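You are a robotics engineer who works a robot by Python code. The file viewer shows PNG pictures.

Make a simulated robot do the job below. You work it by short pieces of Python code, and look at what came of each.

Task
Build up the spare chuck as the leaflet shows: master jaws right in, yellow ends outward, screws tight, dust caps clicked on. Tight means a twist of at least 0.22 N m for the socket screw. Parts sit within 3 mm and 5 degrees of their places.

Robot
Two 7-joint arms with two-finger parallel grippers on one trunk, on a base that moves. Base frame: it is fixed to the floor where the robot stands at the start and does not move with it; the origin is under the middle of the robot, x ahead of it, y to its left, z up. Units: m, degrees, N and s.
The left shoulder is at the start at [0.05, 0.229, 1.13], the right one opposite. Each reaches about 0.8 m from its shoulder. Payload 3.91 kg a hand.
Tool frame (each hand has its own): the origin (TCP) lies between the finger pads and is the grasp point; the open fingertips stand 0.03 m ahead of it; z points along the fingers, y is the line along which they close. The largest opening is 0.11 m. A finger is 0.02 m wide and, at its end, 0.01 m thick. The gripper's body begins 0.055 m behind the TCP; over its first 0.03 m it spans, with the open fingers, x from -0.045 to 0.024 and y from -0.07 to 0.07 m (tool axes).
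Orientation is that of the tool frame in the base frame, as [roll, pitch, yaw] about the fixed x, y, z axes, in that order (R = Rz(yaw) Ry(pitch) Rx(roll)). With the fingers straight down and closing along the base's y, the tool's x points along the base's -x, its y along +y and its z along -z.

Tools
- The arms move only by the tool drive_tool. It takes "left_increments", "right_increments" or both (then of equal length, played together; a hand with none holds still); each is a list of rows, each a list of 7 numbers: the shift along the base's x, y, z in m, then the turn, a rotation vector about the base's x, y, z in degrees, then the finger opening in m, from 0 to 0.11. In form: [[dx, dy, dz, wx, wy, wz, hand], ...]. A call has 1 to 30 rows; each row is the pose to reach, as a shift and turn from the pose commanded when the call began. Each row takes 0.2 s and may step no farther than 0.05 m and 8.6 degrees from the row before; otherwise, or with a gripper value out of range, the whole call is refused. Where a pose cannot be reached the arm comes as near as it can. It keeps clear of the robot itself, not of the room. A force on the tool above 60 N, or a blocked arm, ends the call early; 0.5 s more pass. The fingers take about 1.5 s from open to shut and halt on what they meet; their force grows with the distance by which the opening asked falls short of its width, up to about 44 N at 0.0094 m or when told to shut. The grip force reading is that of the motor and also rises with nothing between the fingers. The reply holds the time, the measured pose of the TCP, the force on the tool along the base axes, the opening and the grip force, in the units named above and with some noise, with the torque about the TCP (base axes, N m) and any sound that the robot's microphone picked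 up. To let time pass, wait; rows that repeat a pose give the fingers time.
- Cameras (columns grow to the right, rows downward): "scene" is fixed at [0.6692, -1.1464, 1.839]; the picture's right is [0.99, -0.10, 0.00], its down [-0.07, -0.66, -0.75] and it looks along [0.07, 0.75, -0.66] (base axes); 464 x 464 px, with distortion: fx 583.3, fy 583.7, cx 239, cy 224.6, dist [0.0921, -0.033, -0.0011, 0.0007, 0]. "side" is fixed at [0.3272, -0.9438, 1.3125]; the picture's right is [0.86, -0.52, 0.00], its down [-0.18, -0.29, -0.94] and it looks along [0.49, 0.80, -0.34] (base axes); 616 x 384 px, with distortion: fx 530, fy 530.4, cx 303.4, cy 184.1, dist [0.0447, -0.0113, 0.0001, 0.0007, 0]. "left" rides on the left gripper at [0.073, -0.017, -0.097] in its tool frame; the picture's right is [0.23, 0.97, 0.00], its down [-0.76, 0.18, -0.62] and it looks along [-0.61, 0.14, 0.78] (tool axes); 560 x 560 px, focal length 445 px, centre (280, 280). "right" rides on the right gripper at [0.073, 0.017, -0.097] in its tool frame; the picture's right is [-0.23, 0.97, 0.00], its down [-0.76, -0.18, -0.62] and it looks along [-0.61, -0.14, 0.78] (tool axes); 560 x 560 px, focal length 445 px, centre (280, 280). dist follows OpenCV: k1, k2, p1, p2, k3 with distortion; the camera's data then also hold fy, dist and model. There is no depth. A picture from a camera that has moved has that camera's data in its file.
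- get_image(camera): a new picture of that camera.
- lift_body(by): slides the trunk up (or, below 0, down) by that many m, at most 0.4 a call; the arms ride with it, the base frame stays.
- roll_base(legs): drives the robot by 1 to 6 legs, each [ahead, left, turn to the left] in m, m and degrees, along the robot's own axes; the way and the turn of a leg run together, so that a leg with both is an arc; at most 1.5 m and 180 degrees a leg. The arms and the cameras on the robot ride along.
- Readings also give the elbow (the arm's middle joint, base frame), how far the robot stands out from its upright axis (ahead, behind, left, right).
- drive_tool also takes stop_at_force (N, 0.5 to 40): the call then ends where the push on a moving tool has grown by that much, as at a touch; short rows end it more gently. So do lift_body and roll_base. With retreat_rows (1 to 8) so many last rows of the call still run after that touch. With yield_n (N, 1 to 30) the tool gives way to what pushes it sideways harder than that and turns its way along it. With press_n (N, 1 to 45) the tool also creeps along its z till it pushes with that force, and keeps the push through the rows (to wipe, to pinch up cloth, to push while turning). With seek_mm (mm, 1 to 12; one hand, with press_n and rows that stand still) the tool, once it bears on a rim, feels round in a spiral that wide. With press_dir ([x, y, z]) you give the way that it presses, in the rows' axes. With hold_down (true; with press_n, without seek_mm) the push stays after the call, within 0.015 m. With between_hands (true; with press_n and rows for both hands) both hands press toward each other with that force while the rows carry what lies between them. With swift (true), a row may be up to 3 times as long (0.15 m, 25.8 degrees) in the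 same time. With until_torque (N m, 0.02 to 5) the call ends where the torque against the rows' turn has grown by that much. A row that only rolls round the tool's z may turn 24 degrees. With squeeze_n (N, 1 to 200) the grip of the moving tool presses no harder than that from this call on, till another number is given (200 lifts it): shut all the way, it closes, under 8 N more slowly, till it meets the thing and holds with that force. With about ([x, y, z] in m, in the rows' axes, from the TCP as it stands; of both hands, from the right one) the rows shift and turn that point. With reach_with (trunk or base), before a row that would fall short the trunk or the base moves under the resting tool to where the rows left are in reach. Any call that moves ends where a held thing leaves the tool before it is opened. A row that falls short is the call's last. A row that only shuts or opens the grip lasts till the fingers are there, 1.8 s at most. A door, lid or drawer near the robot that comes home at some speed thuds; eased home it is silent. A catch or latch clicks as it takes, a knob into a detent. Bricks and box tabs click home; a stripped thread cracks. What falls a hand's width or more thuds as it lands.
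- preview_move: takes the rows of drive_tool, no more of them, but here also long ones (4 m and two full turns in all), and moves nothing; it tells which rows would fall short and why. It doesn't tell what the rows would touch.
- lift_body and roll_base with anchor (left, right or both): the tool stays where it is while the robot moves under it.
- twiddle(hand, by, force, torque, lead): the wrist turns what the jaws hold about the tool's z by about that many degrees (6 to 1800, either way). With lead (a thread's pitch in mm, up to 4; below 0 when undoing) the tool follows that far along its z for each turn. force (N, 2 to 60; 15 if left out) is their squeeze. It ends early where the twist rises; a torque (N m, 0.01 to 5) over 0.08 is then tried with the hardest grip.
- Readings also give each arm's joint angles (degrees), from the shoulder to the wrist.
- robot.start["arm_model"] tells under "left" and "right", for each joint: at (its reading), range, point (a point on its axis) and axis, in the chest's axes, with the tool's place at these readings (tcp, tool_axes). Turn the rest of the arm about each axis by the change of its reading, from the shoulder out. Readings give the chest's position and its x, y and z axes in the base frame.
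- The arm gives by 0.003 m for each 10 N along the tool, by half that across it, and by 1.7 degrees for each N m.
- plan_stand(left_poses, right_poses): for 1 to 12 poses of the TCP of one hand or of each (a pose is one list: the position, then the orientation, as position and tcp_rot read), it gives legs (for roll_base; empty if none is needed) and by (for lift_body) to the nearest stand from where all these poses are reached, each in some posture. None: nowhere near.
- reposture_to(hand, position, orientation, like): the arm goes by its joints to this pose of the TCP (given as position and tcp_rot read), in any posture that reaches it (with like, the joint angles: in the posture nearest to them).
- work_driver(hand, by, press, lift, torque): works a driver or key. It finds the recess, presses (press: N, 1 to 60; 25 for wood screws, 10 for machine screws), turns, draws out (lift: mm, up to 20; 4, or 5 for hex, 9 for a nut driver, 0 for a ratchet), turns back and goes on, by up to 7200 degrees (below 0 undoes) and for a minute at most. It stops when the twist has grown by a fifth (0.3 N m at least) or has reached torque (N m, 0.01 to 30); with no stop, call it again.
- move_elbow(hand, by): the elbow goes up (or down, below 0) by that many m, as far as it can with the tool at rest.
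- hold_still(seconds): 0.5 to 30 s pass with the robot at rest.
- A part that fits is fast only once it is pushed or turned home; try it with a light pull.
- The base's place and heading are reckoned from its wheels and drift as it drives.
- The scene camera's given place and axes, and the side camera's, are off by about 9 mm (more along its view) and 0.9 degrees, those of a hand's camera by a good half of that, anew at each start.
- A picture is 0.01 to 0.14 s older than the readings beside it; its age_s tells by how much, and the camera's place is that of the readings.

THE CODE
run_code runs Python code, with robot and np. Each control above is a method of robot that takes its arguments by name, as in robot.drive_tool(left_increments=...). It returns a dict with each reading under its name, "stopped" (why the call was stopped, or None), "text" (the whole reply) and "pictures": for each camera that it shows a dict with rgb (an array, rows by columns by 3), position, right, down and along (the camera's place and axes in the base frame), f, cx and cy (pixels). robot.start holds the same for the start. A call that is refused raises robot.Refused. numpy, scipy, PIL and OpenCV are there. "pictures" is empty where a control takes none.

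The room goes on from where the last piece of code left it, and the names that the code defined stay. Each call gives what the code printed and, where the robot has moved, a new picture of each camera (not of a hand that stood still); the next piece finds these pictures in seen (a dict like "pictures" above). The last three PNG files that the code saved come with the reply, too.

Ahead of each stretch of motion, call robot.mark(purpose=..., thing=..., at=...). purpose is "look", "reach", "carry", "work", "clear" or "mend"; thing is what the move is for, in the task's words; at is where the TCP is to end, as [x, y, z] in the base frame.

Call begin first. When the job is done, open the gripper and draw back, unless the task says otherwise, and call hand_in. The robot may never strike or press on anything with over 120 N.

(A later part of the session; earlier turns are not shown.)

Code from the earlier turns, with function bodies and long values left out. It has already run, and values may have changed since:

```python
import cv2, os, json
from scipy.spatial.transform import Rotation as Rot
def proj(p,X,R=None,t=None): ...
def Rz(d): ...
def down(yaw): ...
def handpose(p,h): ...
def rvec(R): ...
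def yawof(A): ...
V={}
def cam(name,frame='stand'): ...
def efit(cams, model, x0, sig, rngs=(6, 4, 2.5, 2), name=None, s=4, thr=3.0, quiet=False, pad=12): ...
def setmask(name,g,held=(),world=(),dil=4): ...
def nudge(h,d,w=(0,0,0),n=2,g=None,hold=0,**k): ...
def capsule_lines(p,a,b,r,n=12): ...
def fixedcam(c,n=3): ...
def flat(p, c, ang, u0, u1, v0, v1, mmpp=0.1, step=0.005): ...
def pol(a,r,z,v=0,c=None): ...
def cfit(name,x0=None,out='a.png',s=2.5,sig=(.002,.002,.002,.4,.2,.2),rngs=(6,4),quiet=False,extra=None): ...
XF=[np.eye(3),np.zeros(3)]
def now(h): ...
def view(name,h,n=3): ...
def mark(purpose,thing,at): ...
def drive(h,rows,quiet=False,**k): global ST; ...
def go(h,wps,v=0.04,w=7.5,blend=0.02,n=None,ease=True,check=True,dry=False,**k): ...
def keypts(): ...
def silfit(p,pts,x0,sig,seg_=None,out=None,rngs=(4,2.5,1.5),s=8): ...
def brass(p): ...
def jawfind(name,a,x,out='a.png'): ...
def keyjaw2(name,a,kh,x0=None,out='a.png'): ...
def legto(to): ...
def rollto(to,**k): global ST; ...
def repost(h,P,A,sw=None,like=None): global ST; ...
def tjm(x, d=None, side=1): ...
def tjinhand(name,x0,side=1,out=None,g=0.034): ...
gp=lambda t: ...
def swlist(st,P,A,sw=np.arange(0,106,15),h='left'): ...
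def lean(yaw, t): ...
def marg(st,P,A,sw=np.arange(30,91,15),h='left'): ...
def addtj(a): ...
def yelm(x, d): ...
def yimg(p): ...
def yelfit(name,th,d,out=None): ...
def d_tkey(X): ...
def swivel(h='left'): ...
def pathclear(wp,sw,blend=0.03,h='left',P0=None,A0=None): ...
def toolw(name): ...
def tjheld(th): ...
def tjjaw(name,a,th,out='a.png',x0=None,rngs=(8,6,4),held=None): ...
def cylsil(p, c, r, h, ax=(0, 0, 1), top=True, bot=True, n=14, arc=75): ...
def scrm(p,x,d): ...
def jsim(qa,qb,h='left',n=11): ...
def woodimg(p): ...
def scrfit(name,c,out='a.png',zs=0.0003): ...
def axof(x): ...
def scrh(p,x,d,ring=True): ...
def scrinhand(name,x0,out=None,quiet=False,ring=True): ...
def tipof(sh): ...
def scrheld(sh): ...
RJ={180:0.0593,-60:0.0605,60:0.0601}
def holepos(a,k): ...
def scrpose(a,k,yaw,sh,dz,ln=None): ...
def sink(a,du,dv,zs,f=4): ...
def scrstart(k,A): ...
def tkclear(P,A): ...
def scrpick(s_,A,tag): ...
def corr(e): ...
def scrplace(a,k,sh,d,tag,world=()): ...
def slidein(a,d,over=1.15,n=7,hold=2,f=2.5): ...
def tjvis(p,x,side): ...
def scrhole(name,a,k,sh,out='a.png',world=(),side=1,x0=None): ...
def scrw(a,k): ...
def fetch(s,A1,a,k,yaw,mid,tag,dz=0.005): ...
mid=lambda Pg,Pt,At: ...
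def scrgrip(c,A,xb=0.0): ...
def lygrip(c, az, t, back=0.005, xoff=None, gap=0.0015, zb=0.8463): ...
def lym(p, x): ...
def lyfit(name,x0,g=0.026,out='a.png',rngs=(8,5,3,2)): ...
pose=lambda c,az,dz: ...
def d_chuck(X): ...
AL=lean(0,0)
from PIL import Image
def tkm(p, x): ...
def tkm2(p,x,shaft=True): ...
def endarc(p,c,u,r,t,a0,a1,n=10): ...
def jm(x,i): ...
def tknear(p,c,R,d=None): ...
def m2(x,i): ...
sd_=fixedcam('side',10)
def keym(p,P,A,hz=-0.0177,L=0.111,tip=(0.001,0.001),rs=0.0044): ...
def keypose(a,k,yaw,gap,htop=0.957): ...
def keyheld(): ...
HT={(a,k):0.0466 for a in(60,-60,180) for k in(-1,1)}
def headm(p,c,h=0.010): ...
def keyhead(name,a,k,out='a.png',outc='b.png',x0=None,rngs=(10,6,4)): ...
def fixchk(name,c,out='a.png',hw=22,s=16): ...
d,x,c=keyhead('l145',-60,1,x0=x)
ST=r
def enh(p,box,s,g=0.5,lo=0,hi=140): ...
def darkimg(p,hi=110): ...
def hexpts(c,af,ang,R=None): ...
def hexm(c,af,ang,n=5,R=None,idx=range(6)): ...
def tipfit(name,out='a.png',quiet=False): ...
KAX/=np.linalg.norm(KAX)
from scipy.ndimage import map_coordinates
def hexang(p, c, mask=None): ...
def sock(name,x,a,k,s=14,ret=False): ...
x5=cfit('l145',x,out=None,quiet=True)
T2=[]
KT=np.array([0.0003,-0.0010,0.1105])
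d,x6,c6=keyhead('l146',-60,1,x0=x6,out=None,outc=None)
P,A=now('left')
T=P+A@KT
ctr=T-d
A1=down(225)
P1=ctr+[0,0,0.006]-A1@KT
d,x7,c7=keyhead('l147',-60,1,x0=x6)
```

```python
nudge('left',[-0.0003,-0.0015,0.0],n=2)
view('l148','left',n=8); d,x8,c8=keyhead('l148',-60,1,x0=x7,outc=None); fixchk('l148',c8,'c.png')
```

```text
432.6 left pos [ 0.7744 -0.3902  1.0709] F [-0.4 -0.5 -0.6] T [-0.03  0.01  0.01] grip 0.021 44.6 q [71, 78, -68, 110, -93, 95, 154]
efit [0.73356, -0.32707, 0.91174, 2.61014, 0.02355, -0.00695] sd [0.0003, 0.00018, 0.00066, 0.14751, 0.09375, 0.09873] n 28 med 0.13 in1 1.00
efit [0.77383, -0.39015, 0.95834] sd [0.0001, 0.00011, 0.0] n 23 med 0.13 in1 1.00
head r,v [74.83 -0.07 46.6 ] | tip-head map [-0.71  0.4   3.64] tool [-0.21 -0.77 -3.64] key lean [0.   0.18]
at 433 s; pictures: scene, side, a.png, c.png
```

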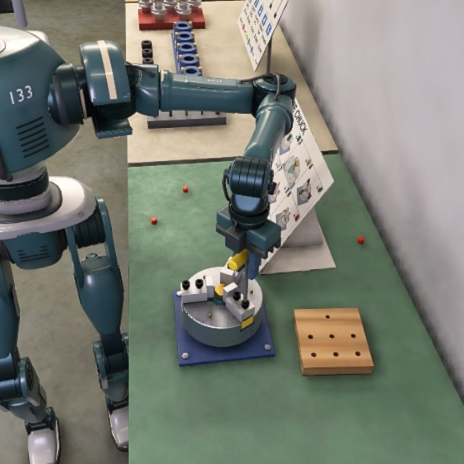

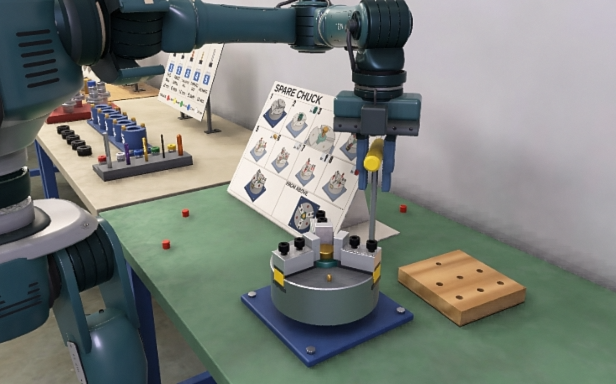

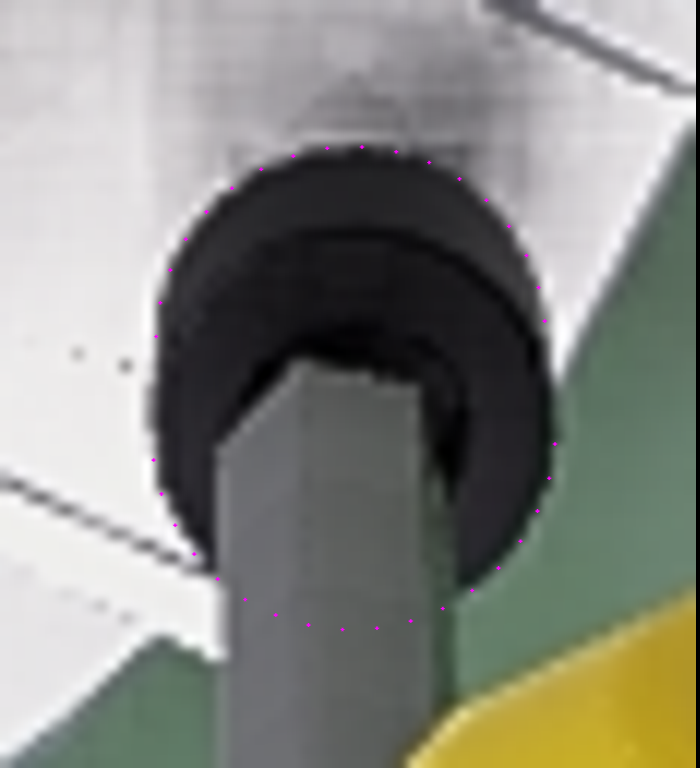

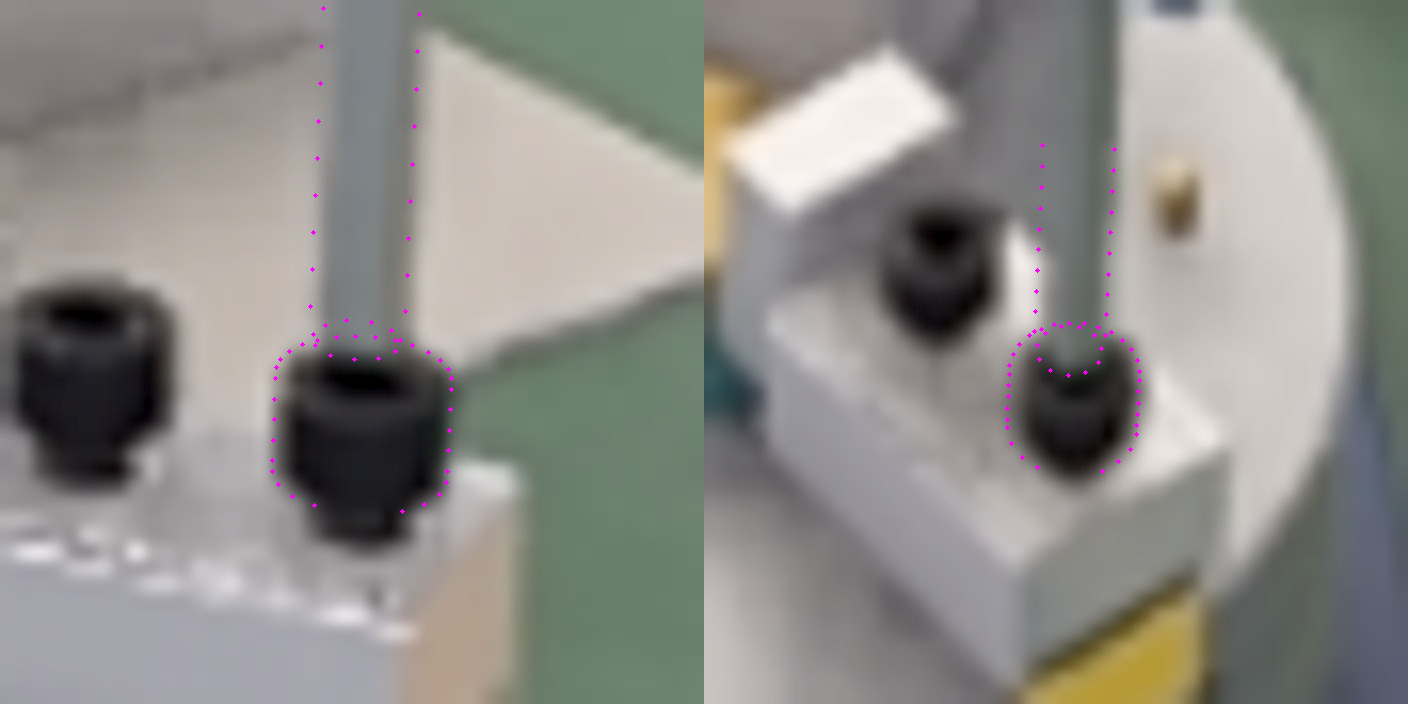

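```python
def rollrows(A0,ths,sh=None,dz=None,kt=None):
    kt=KT if kt is None else kt; rows=[]; ax=-A0[:,2]
    for i,t in enumerate(ths):
        R=Rot.from_rotvec(np.radians(t)*ax).as_matrix(); dp=A0@kt-R@A0@kt
        if sh is not None: dp=dp+sh[i]
        if dz is not None: dp=dp+[0,0,dz[i]]
        rows.append([float(v) for v in list(dp)+list(ax*t)+[0.0]])
    return rows
P,A=now('left'); print(P+A@KT)
mark('work','socket screw',P-[0,0,0.009])
ths=[0,0]+list(-6.0*np.arange(1,13))
r=drive('left',rollrows(A,ths,sh=[np.array([0.0005,-0.0003,0])]*len(ths)),press_n=6,until_torque=0.3)
view('l149','left',n=8); d,x9,c9=keyhead('l149',-60,1,x0=x6,outc=None); fixchk('l149',c9,'c.png')
P,A=now('left'); print(P+A@KT,yawof(A))
```

```text
[ 0.7731 -0.3898  0.962 ]
435.8 left pos [ 0.7744 -0.3916  1.0623] F [-1.7  0.9  6.1] T [0.13 0.09 0.02] grip 0.021 43.5 q [68, 78, -67, 110, -93, 93, 82]
efit [0.73407, -0.32749, 0.91037, 2.62539, 0.0021, -0.05407] sd [6e-05, 0.00012, 0.00029, 0.08447, 0.08018, 0.06843] n 123 med 0.19 in1 0.91
efit [0.77461, -0.39049, 0.95697] sd [0.00011, 9e-05, 0.0] n 23 med 0.13 in1 1.00
head r,v [74.92  0.17 46.6 ] | tip-head map [-0.16  0.04 -5.68] tool [-0.16  0.03  5.68] key lean [0.07 0.33]
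[ 0.7744 -0.3904  0.9513] 153.27082957964845
at 436 s; pictures: scene, left, side, a.png, c.png
```

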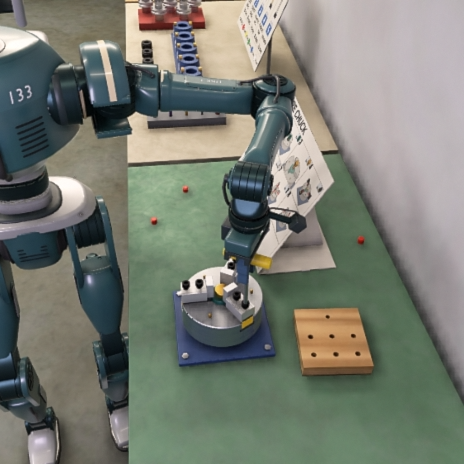

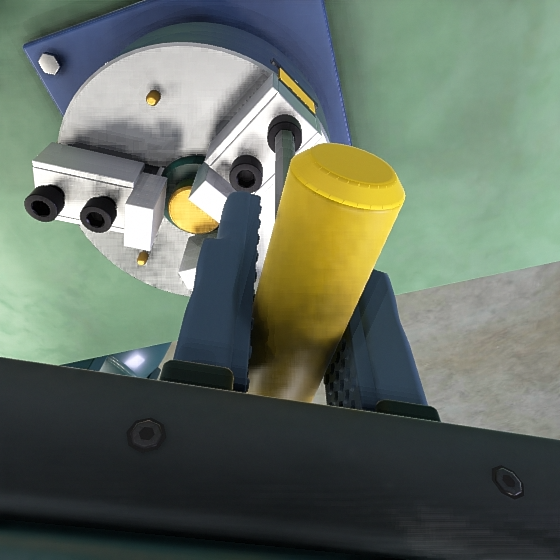

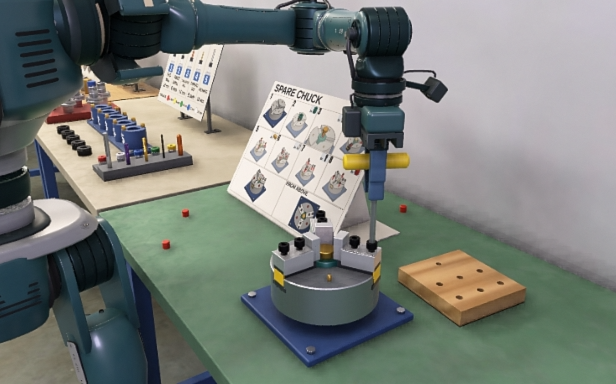

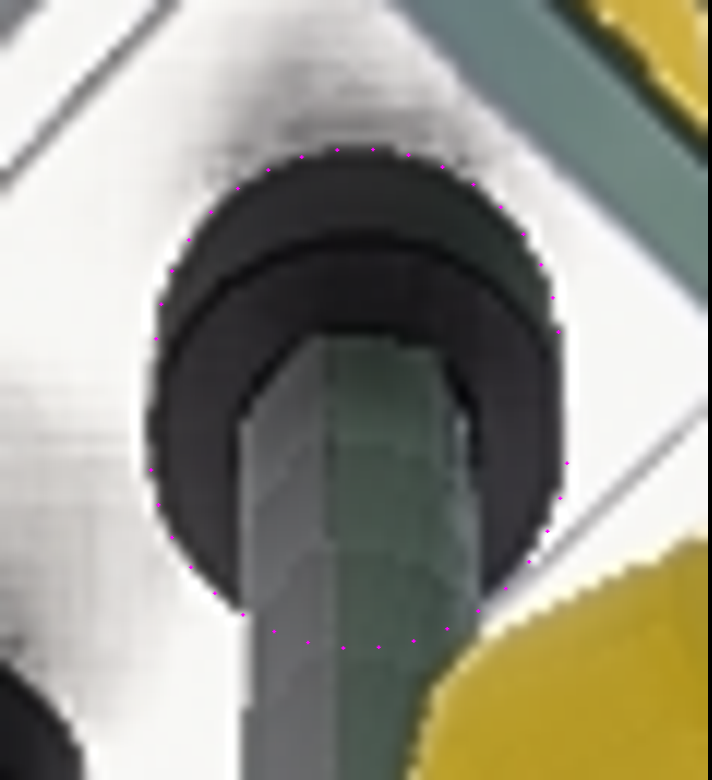

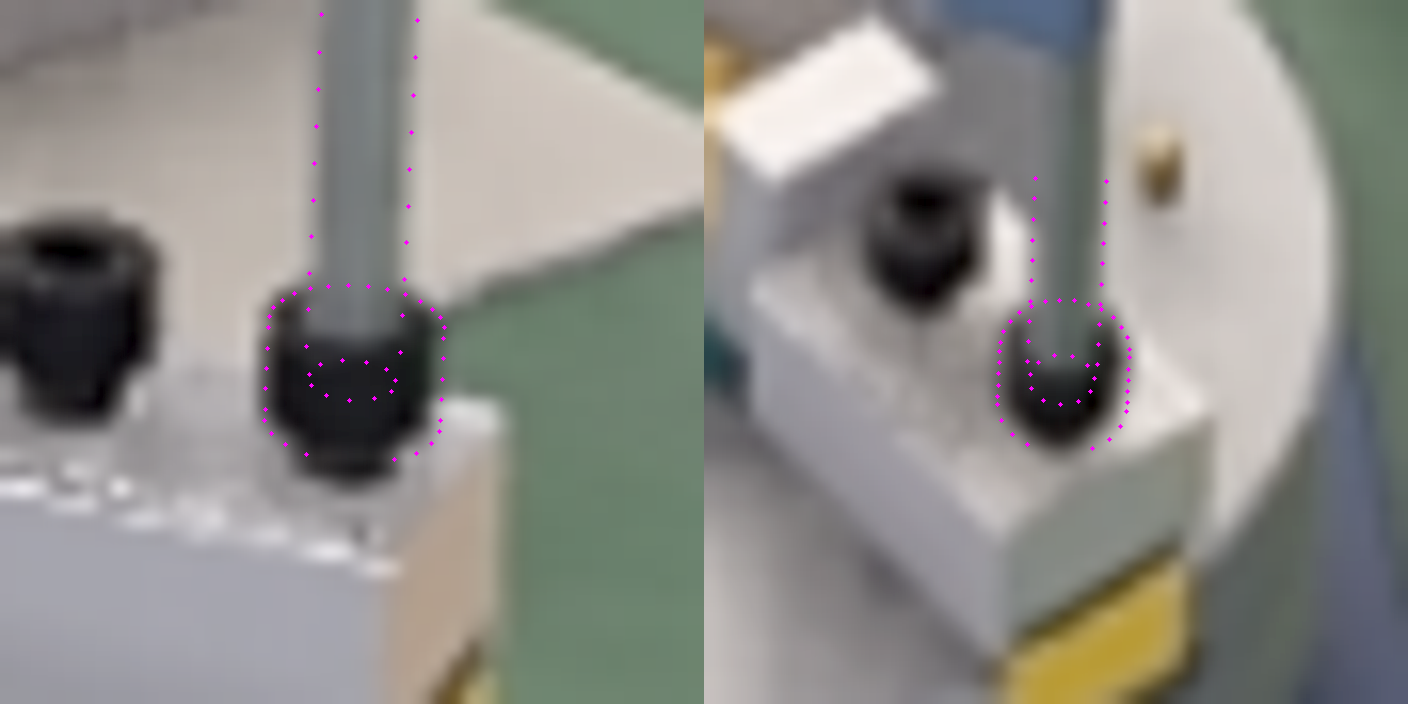

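```python
P,A=now('left')
ths=list(-np.linspace(20,240,12))
sh=[np.array([-0.0006,0.0003,0])*min(1,(i+1)/2) for i in range(12)]
try:
    r=drive('left',rollrows(A,ths,sh=sh),press_n=6,until_torque=0.28)
except robot.Refused as e: print('refused',e)
```

```text
438.7 left pos [ 0.7759 -0.3899  1.0621] F [1.2 0.  5.2] T [-0.03 -0.13 -0.02] grip 0.0209 43.9 q [64, 78, -62, 110, -94, 94, -158]
at 439 s; pictures: scene, left, side
```

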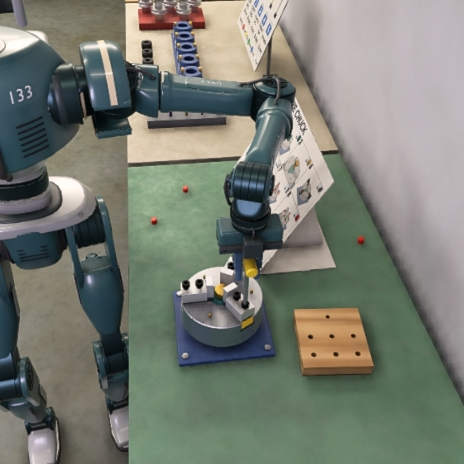

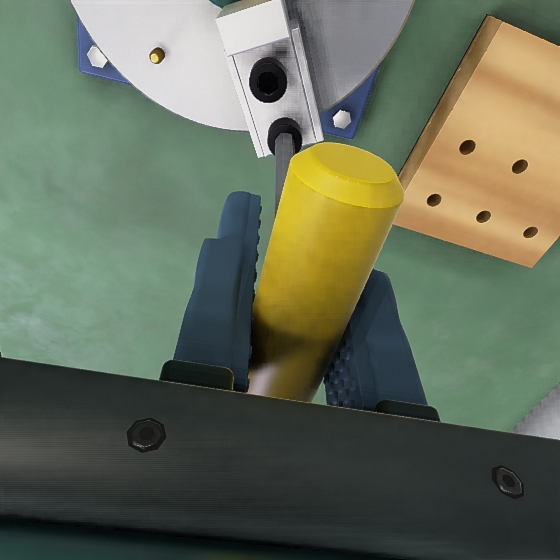

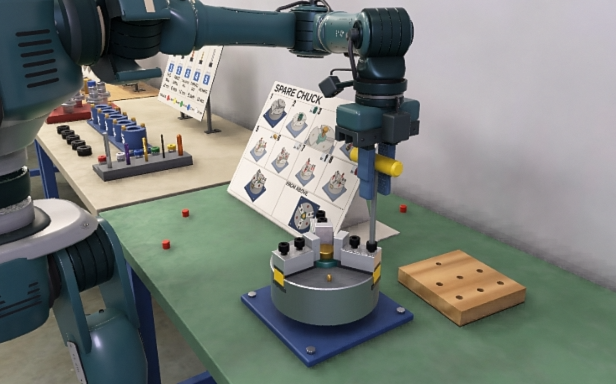

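```python
SD0=sd_   # all six screws at their thread start
def sidecmp(out='a.png',box=(270,200,390,270),s=12):
    q=fixedcam('side',12); V['fx_side']=q
    f=lambda p:(255*(np.array(Image.fromarray(p['rgb']).crop(box).resize(((box[2]-box[0])*s,(box[3]-box[1])*s),Image.BICUBIC))/255.)**0.7).astype(np.uint8)
    Image.fromarray(np.vstack([f(SD0),f(q)])).save(out); return q
q=sidecmp(box=(335,228,395,268),s=14)
def vprof(p,u0,u1,v0,v1): return p['rgb'][v0:v1,u0:u1].astype(float).mean((1,2)).round(0)
for p in(SD0,q): print(vprof(p,366,368,236,258)); print(vprof(p,376,378,236,258))
P,A=now('left'); print(P+A@KT,yawof(A))
```

```text
[166. 168. 172. 164. 122.  78.  83.  60.  42.  36.  34.  39.  86. 122. 116. 116. 129. 140. 160. 192. 155. 141.]
[171. 171. 172. 174. 125.  60.  36.  36.  38.  40.  39.  83.  91. 123. 138. 134. 133. 132. 131. 133. 134. 133.]
[160. 162. 164. 168. 158. 104.  69.  57.  45.  36.  34.  34.  38.  75. 109. 114. 116. 123. 155. 188. 156. 142.]
[176. 175. 174. 175. 171.  95.  40.  40.  43.  45.  65. 116.  90. 100. 136. 138. 126. 124. 130. 134. 134. 133.]
[ 0.7748 -0.3904  0.9508] -86.76078491568227
at 439 s; pictures: a.png
```

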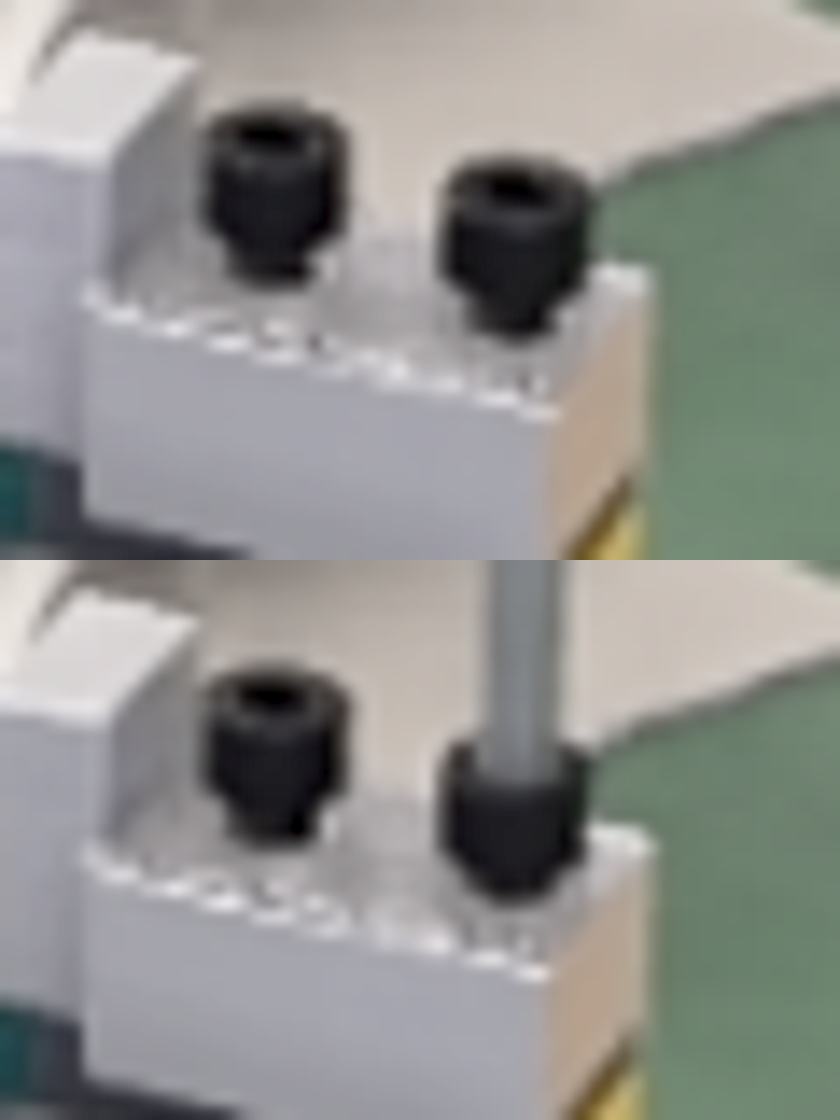

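```python
def latF(r=None):
    r=ST if r is None else r; Tq=XF[0]@np.array(r['left_wrist_torque']); return np.array([-Tq[1],Tq[0],0])/0.11
def kback(deg=303,lift=0.0105,sh=(0,0,0)):
    P,A=now('left'); n=int(np.ceil(abs(deg)/23.5))
    ths=[0,0]+list(deg*np.arange(1,n+1)/n); dz=[lift*0.55,lift]+[lift]*n
    return drive('left',rollrows(A,ths,sh=[np.array(sh)]*len(ths),dz=dz))
def headtool(name,gap,out='a.png',c0=None):
    setmask(name,0.021,keyheld(),dil=2); p=toolw(name)     # tool frame turned upright (AL)
    T=AL@KT; c=T-[0,0,gap] if c0 is None else c0
    c=efit([p],lambda y,i:headm(p,y),c,[.002,.002,0],rngs=(7,4,3,2),name=out,s=8,quiet=False)
    P,A=handpose(V[name],'left'); e=A@AL.T@(T-c); print('tip-head tool',(AL.T@(T-c)*1000).round(2),'map',(e*1000).round(2)); return e
F=latF(); print(F)
r=kback(sh=F*0.0004)
view('l150','left',n=6); e=headtool('l150',0.003); P,A=now('left'); print(P+A@KT,yawof(A))
```

```text
[ 1.1727 -0.2335  0.    ]
442.1 left pos [ 0.7739 -0.3912  1.0703] F [ 0.1  0.6 -0.6] T [ 0.01 -0.01  0.01] grip 0.0208 44.0 q [64, 77, -60, 110, -94, 97, 145]
efit [-5e-05, -4e-05, -0.1135] sd [0.00012, 0.00011, 0.0] n 20 med 0.11 in1 0.95
tip-head tool [ 0.25 -0.96 -3.  ] map [-0.37  0.9   3.  ]
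[ 0.7741 -0.3897  0.9594] -144.00735376712393
at 442 s; pictures: scene, left, side, a.png
```

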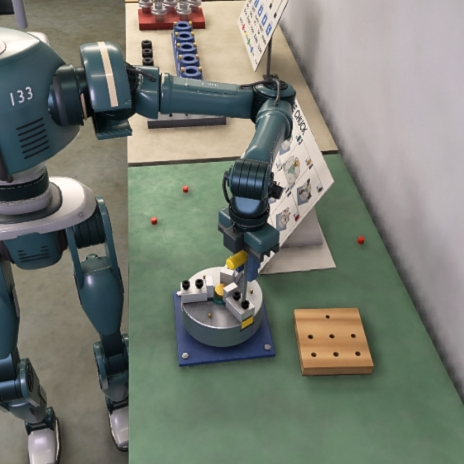

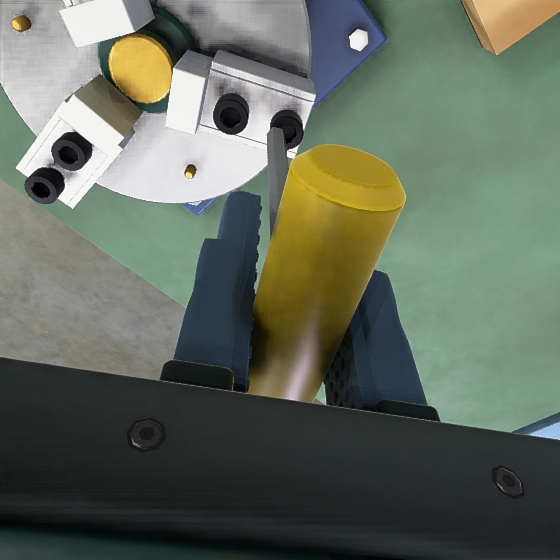

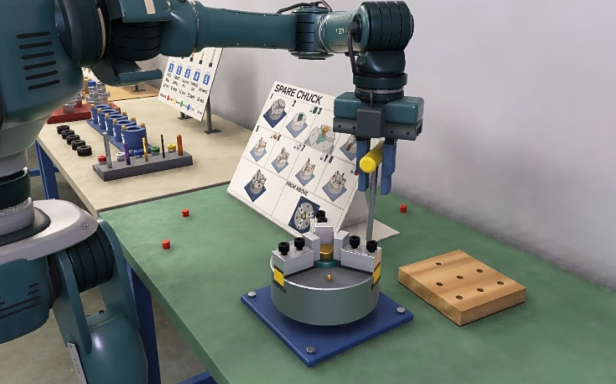

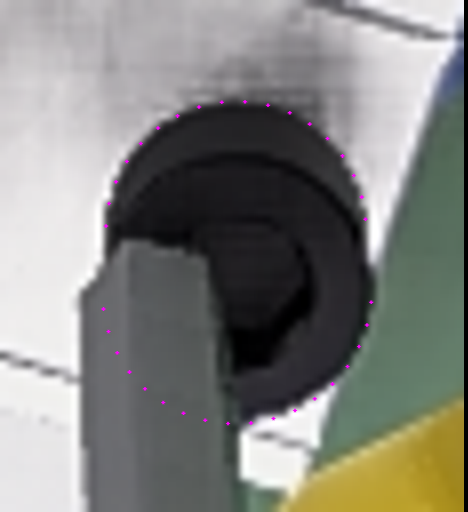

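```python
def handlefit(name,out=None):
    p=toolw(name); p.pop('mask',None); y=yimg(p)
    def m(x,i):
        R=Rz(x[3])@Rot.from_euler('y',x[4],degrees=True).as_matrix(); u=R[:,0]; c=np.array(x[:3]); hl,r,cl,re=0.04276,0.01127,0.003,0.0081
        return capsule_lines(p,c-hl*u,c-0.012*u,r,12)+[endarc(p,c,u,re,-hl-cl,110,250,12)]
    x=efit([y],m,[0,0,0.0177,0,0],[.001,.001,.001,1,0],rngs=(5,3,2),name=out,s=4,quiet=True); return np.r_[AL.T@x[:3]*1000,x[3:]].round(2)
for n in('l142','l143','l145','l146','l147','l148','l149','l150'): print(n,handlefit(n))
KTs=KT.copy(); KT=np.array([0.0003,-0.0055,0.1105]); y=tipfit('l150','a.png'); KT=np.r_[y[:2],0.1105]
KAX=KT-np.array([0.0003,0,-0.0177]); KAX/=np.linalg.norm(KAX)
d,x10,c10=keyhead('l150',-60,1,x0=x6,out=None,outc=None); fixchk('l150',c10,'c.png')
```

```text
l142 [ -0.43   0.69 -17.58  -0.07   0.  ]
l143 [ -0.3    0.45 -17.78  -0.3    0.  ]
l145 [ -0.44   0.61 -17.59  -0.04   0.  ]
l146 [ -0.3    0.64 -17.99   0.27   0.  ]
l147 [ -0.31   0.56 -17.77   0.1    0.  ]
l148 [ -0.32   0.57 -17.75   0.11   0.  ]
l149 [ -0.3    0.66 -17.96   0.29   0.  ]
l150 [ -0.35   0.64 -18.32   0.18   0.  ]
efit [-0.00097, -0.00494, 0.00787, 0.00787] sd [0.00013, 0.0001, 9e-05, 0.49607] n 29 med 0.15 in1 0.86
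efit [0.73415, -0.32724, 0.91117, 2.7606, 0.03403, -0.00914] sd [0.00017, 0.0001, 0.00037, 0.10518, 0.09025, 0.09702] n 46 med 0.11 in1 0.96
efit [0.77471, -0.39026, 0.95777] sd [0.00012, 0.00011, 0.0] n 18 med 0.09 in1 1.00
head r,v [74.94  0.01 46.6 ] | tip-head map [-3.97  2.96  1.66] tool [-1.46 -4.73 -1.65] key lean [-1.59  1.81]
at 442 s; pictures: a.png, c.png
```

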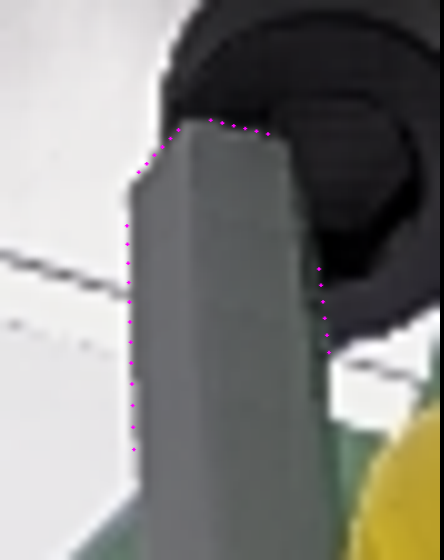

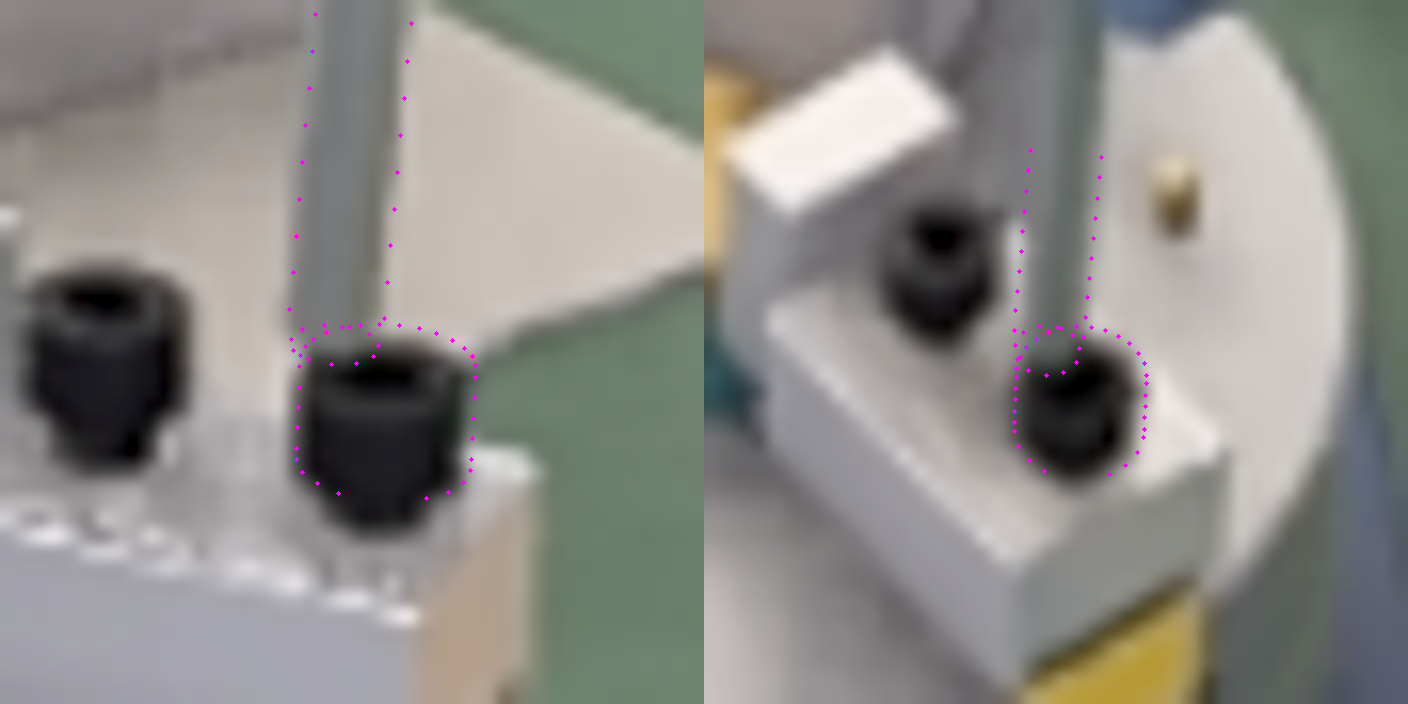

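```python
HT[(-60,1)]=0.0449
HC=np.array([-0.00035,0.0003,-0.0183]); KAX=(KT-HC)/np.linalg.norm(KT-HC)
d,x10,c10=keyhead('l150',-60,1,x0=x6,out=None,outc=None)
def plumb(A):
    a=A@KAX; w=np.cross(a,[0,0,-1.]); return Rot.from_rotvec(w/np.linalg.norm(w)*np.arcsin(np.linalg.norm(w))).as_matrix()@A
P,A=now('left'); ctr=P+A@KT-d; A1=plumb(A); P1=ctr+[0,0,0.0035]-A1@KT
print(P1-P,rvec(A1@A.T))
mark('mend','T-handle hex key',P1)
nudge('left',P1-P,w=rvec(A1@A.T),n=3)
view('l151','left',n=6); y=tipfit('l151',None); d,x11,c11=keyhead('l151',-60,1,x0=x10,outc=None); fixchk('l151',c11,'c.png')
```

```text
efit [0.73415, -0.32724, 0.91117, 2.7606, 0.03403, -0.00914] sd [0.00017, 0.0001, 0.00037, 0.10518, 0.09025, 0.09702] n 46 med 0.11 in1 0.96
efit [0.77441, -0.39067, 0.95607] sd [0.00012, 0.00012, 0.0] n 18 med 0.08 in1 1.00
head r,v [75.13 -0.47 44.9 ] | tip-head map [-3.66  3.37  3.36] tool [-0.96 -4.89 -3.35] key lean [-1.43  2.08]
[0.0009 0.0006 0.0003] [-2.0786 -1.428   0.    ]
442.9 left pos [ 0.7775 -0.3911  1.0707] F [-0.1 -0.1 -0.1] T [ 0.01 -0.01  0.  ] grip 0.0208 44.3 q [64, 78, -60, 111, -95, 95, 145]
efit [-0.00099, -0.00501, 0.00789, 0.00954] sd [0.00012, 9e-05, 9e-05, 0.49545] n 28 med 0.12 in1 1.00
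efit [0.73276, -0.32818, 0.90971, 3.19289, 0.04222, 0.00903] sd [0.00017, 0.00011, 0.00039, 0.09089, 0.088, 0.09045] n 37 med 0.12 in1 0.95
efit [0.77287, -0.39227, 0.95461] sd [0.0001, 0.00011, 0.0] n 25 med 0.09 in1 1.00
head r,v [75.58 -1.52 44.9 ] | tip-head map [0.99 0.54 5.2 ] tool [ 1.12  0.33 -5.19] key lean [-0.28  0.12]
at 443 s; pictures: scene, side, a.png, c.png
```

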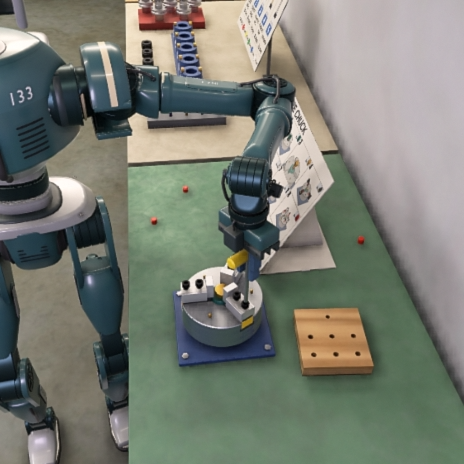

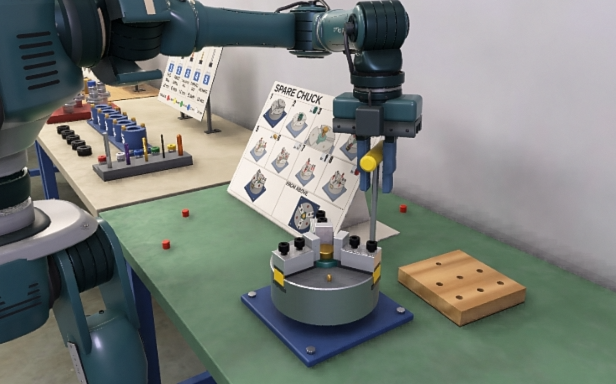

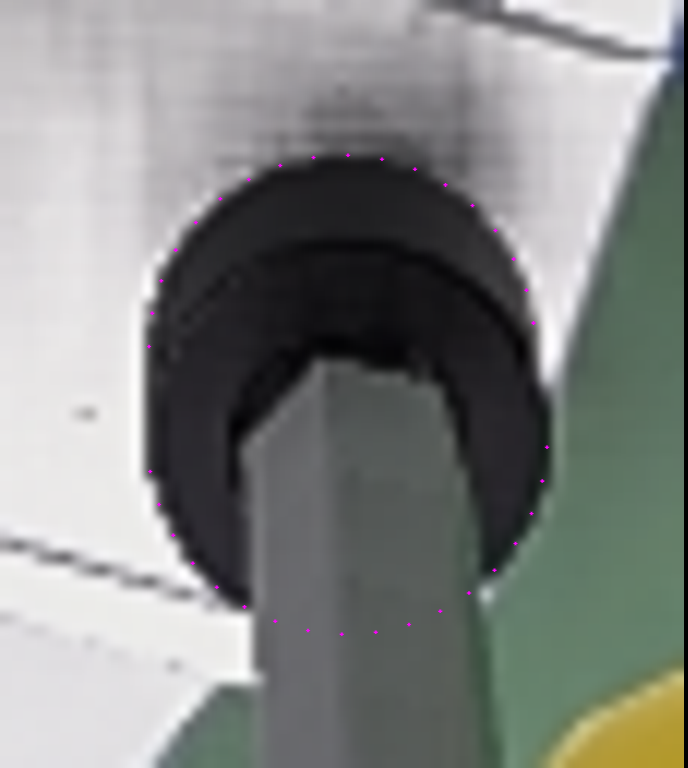

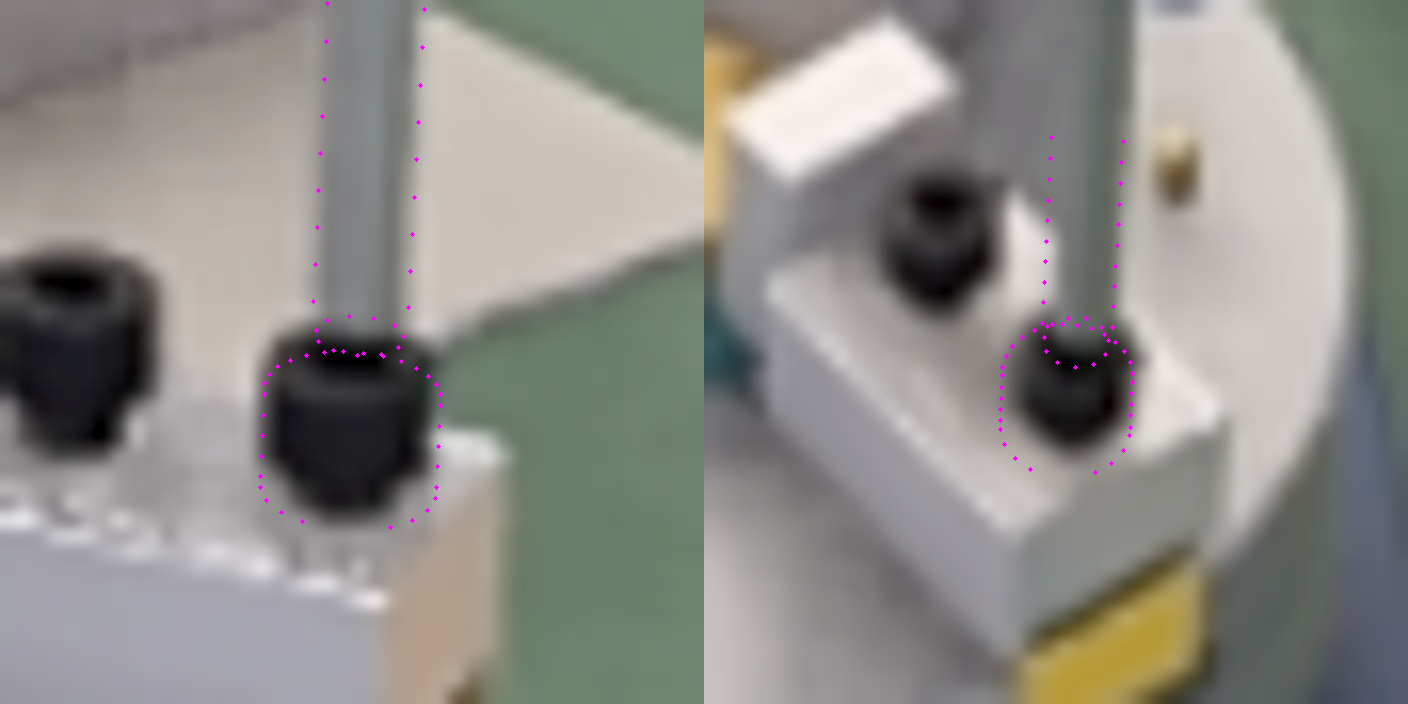

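```python
def rollrows(A0,ths,sh=None,dz=None,kt=None,ax=None):
    kt=KT if kt is None else kt; rows=[]; ax=-A0[:,2] if ax is None else np.array(ax,float)
    for i,t in enumerate(ths):
        R=Rot.from_rotvec(np.radians(t)*ax).as_matrix(); dp=A0@kt-R@A0@kt
        if sh is not None: dp=dp+sh[i]
        if dz is not None: dp=dp+[0,0,dz[i]]
        rows.append([float(v) for v in list(dp)+list(ax*t)+[0.0]])
    return rows
P,A=now('left'); print(P+A@KT)
ths=[0,0,-2,-4,-7,-10,-13,-16]
r=drive('left',rollrows(A,ths,sh=[np.array([-0.0004,-0.0002,0])]*len(ths),ax=[0,0,1]),press_n=5,press_dir=[0,0,-1],until_torque=0.3)
view('l152','left',n=6); P,A=now('left'); print(P+A@KT,yawof(A),latF()); e=headtool('l152',-0.0057)
```

```text
[ 0.7739 -0.3917  0.9598]
444.9 left pos [ 0.7741 -0.3916  1.0614] F [-1.2  0.6  3. ] T [-0.02 -0.01  0.02] grip 0.0208 44.2 q [62, 79, -60, 111, -95, 93, 129]
[ 0.7741 -0.3911  0.9508] -159.99932490886476 [ 0.0828 -0.1856  0.    ]
efit [0.00057, -0.0052, -0.1048] sd [0.00011, 0.00012, 0.0] n 23 med 0.20 in1 1.00
tip-head tool [-0.4   0.26  5.7 ] map [-0.21 -0.58 -5.69]
at 445 s; pictures: scene, left, side, a.png
```

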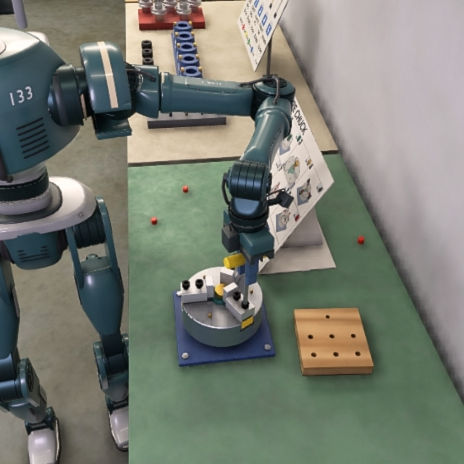

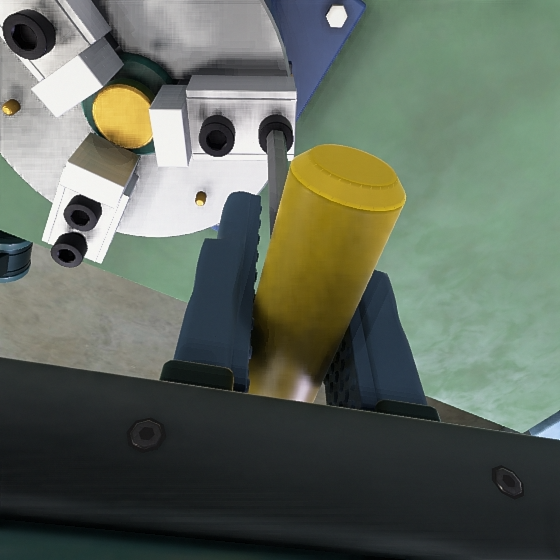

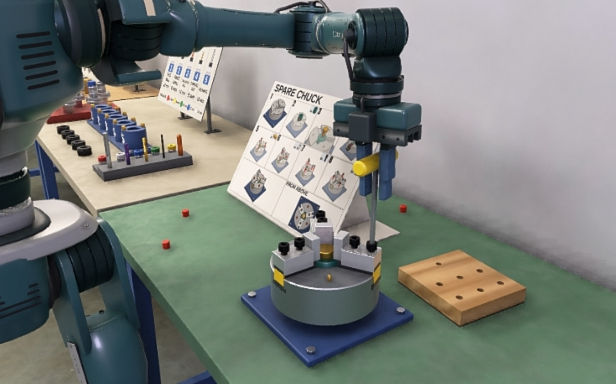

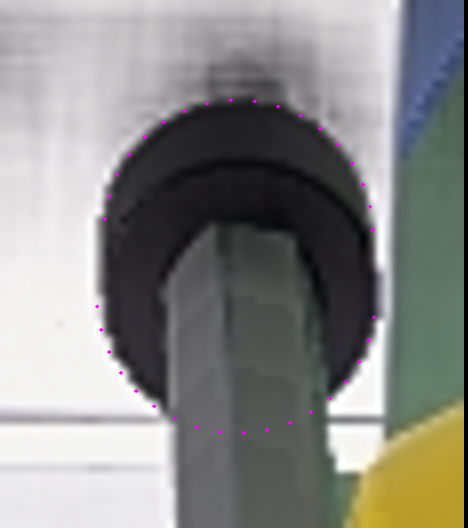

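```python
P,A=now('left'); T=P+A@KT; A1=down(yawof(A)); P1=T-A1@np.array([-0.0003,0.0001,0.1105])+[0,0,0.0006]
w=rvec(A1@A.T); print(P1-P,w)
rows=[[0,0,0.0006,0,0,0,0.0]]+[[float(v) for v in list((P1-P)*f+np.array([0,0,0.0006])*(1-f))+list(w*f)]+[0.0] for f in(0.33,0.67,1.0)]
r=drive('left',rows,squeeze_n=6); print(latF())
view('l153','left',n=6); e=headtool('l153',-0.0057,c0=AL@np.array([0,0,0.1048])); print(handlefit('l153'))
```

```text
[-0.0008  0.0006  0.0005] [2.022  0.7845 0.0009]
445.9 left pos [ 0.7733 -0.3908  1.0607] F [ 0.3 -1.1  0.5] T [-0.03 -0.04  0.02] grip 0.0214 7.4 q [62, 78, -60, 110, -95, 94, 129]
[ 0.3513 -0.2884  0.    ]
efit [0.00071, -0.00051, -0.1048] sd [0.00011, 0.00014, 0.0] n 15 med 0.07 in1 1.00
tip-head tool [-0.26 -4.42  5.7 ] map [-1.73  4.03 -5.73]
[ -0.32   0.67 -18.49   0.34   0.  ]
at 446 s; pictures: scene, side, a.png
```

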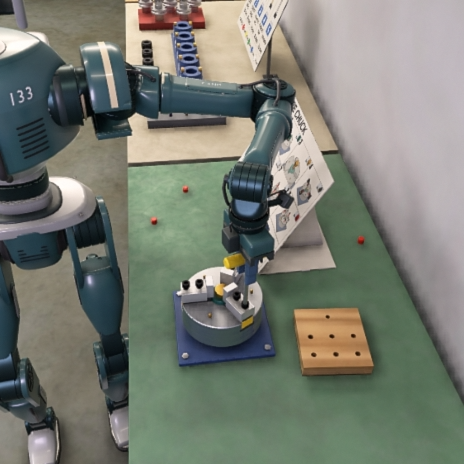

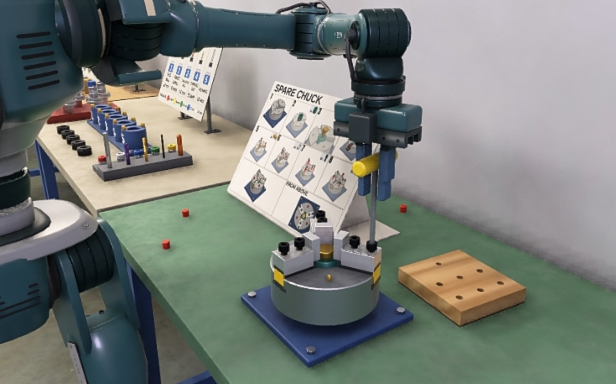

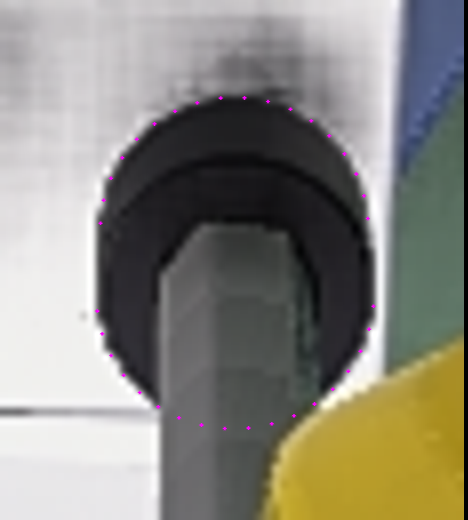

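```python
KT=np.array([-0.0007,-0.0005,0.1100]); KAX=(KT-HC)/np.linalg.norm(KT-HC)
def kturn(total,step=20,press=4,tq=0.28,pre=(),sh=(0,0,0),**k):
    P,A=now('left'); t0=pre[-1] if len(pre) else 0; n=int(np.ceil((total-t0)/step))
    ths=[-t for t in list(pre)+list(t0+(total-t0)*np.arange(1,n+1)/n)]
    r=drive('left',rollrows(A,ths,sh=[np.array(sh)]*len(ths)),press_n=press,until_torque=tq,**k)
    P2,A2=now('left'); print('  tip',(P2+A2@KT).round(4),'yaw %.1f'%yawof(A2),'latF',latF().round(1)); return r
P,A=now('left'); mark('work','socket screw',P-[0,0,0.001])
r=kturn(286,pre=(0,0),squeeze_n=200)
view('l154','left',n=6); e=headtool('l154',-0.0057); print(handlefit('l154'))
```

```text
449.8 left pos [ 0.7751 -0.3895  1.0599] F [ 1.2 -0.1  2.1] T [ 0.02 -0.16  0.01] grip 0.021 40.7 q [59, 78, -56, 110, -95, 95, -157]
  tip [ 0.7743 -0.3911  0.9504] yaw -86.1 latF [1.5 0.2 0. ]
efit [0.00109, 0.0001, -0.1043] sd [0.00011, 0.00011, 0.0] n 22 med 0.09 in1 0.95
tip-head tool [ 0.39 -0.6   5.7 ] map [-0.63  0.31 -5.7 ]
[ -0.29   0.65 -18.47   0.36   0.  ]
at 450 s; pictures: scene, left, side, a.png
```

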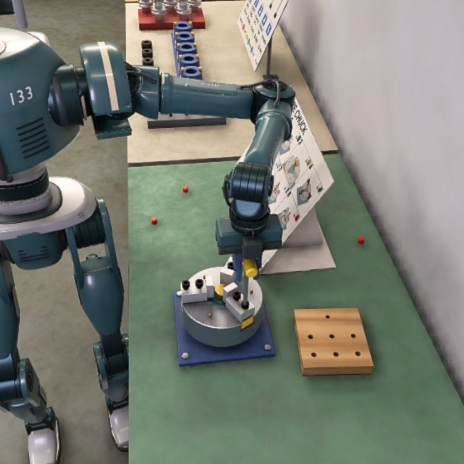

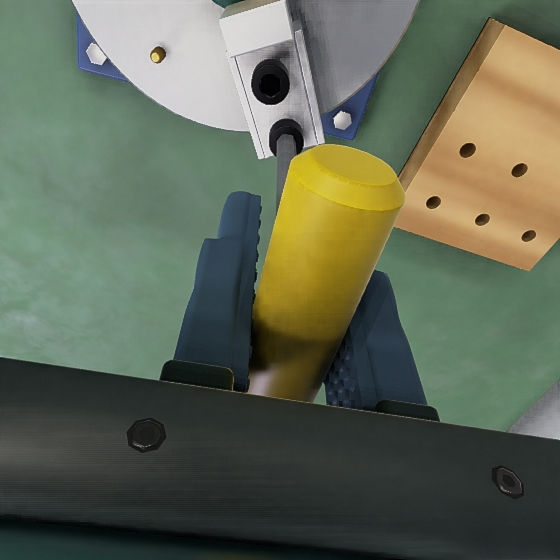

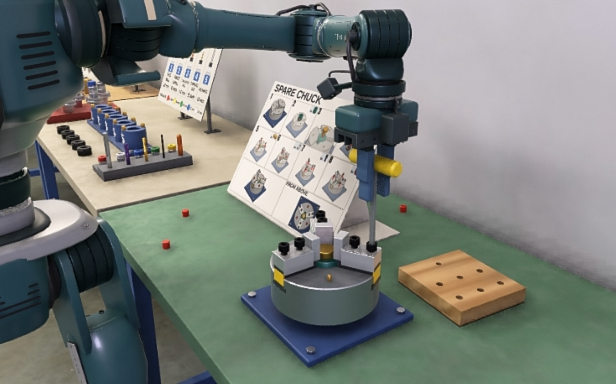

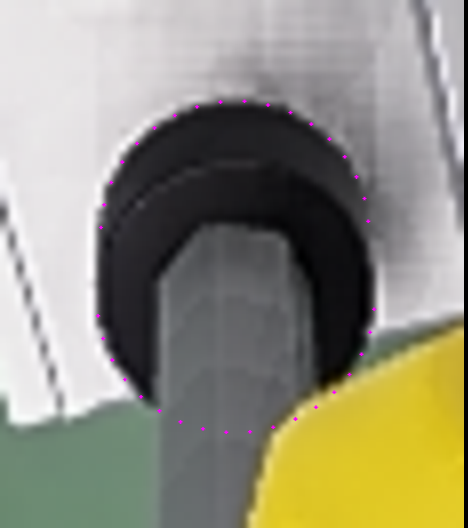

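```python
F=latF()
r=nudge('left',F*0.0004+[0,0,0.012],n=3)
view('l155','left',n=4); y=tipfit('l155','a.png'); print(handlefit('l155')); P,A=now('left'); print(P+A@KT)
q=sidecmp('b.png',box=(335,228,395,268),s=14)
```

```text
450.6 left pos [ 0.7751 -0.3887  1.0698] F [-0.3 -0.3 -1. ] T [ 0.04 -0.04  0.  ] grip 0.021 40.7 q [60, 78, -56, 110, -94, 97, -157]
efit [-0.00118, 0.00011, 0.00784, 0.04756] sd [0.00013, 0.0001, 9e-05, 0.49669] n 30 med 0.22 in1 0.87
[ -0.3    0.64 -18.46   0.35   0.  ]
[ 0.7761 -0.3909  0.9597]
at 451 s; pictures: scene, left, side, a.png, b.png
```

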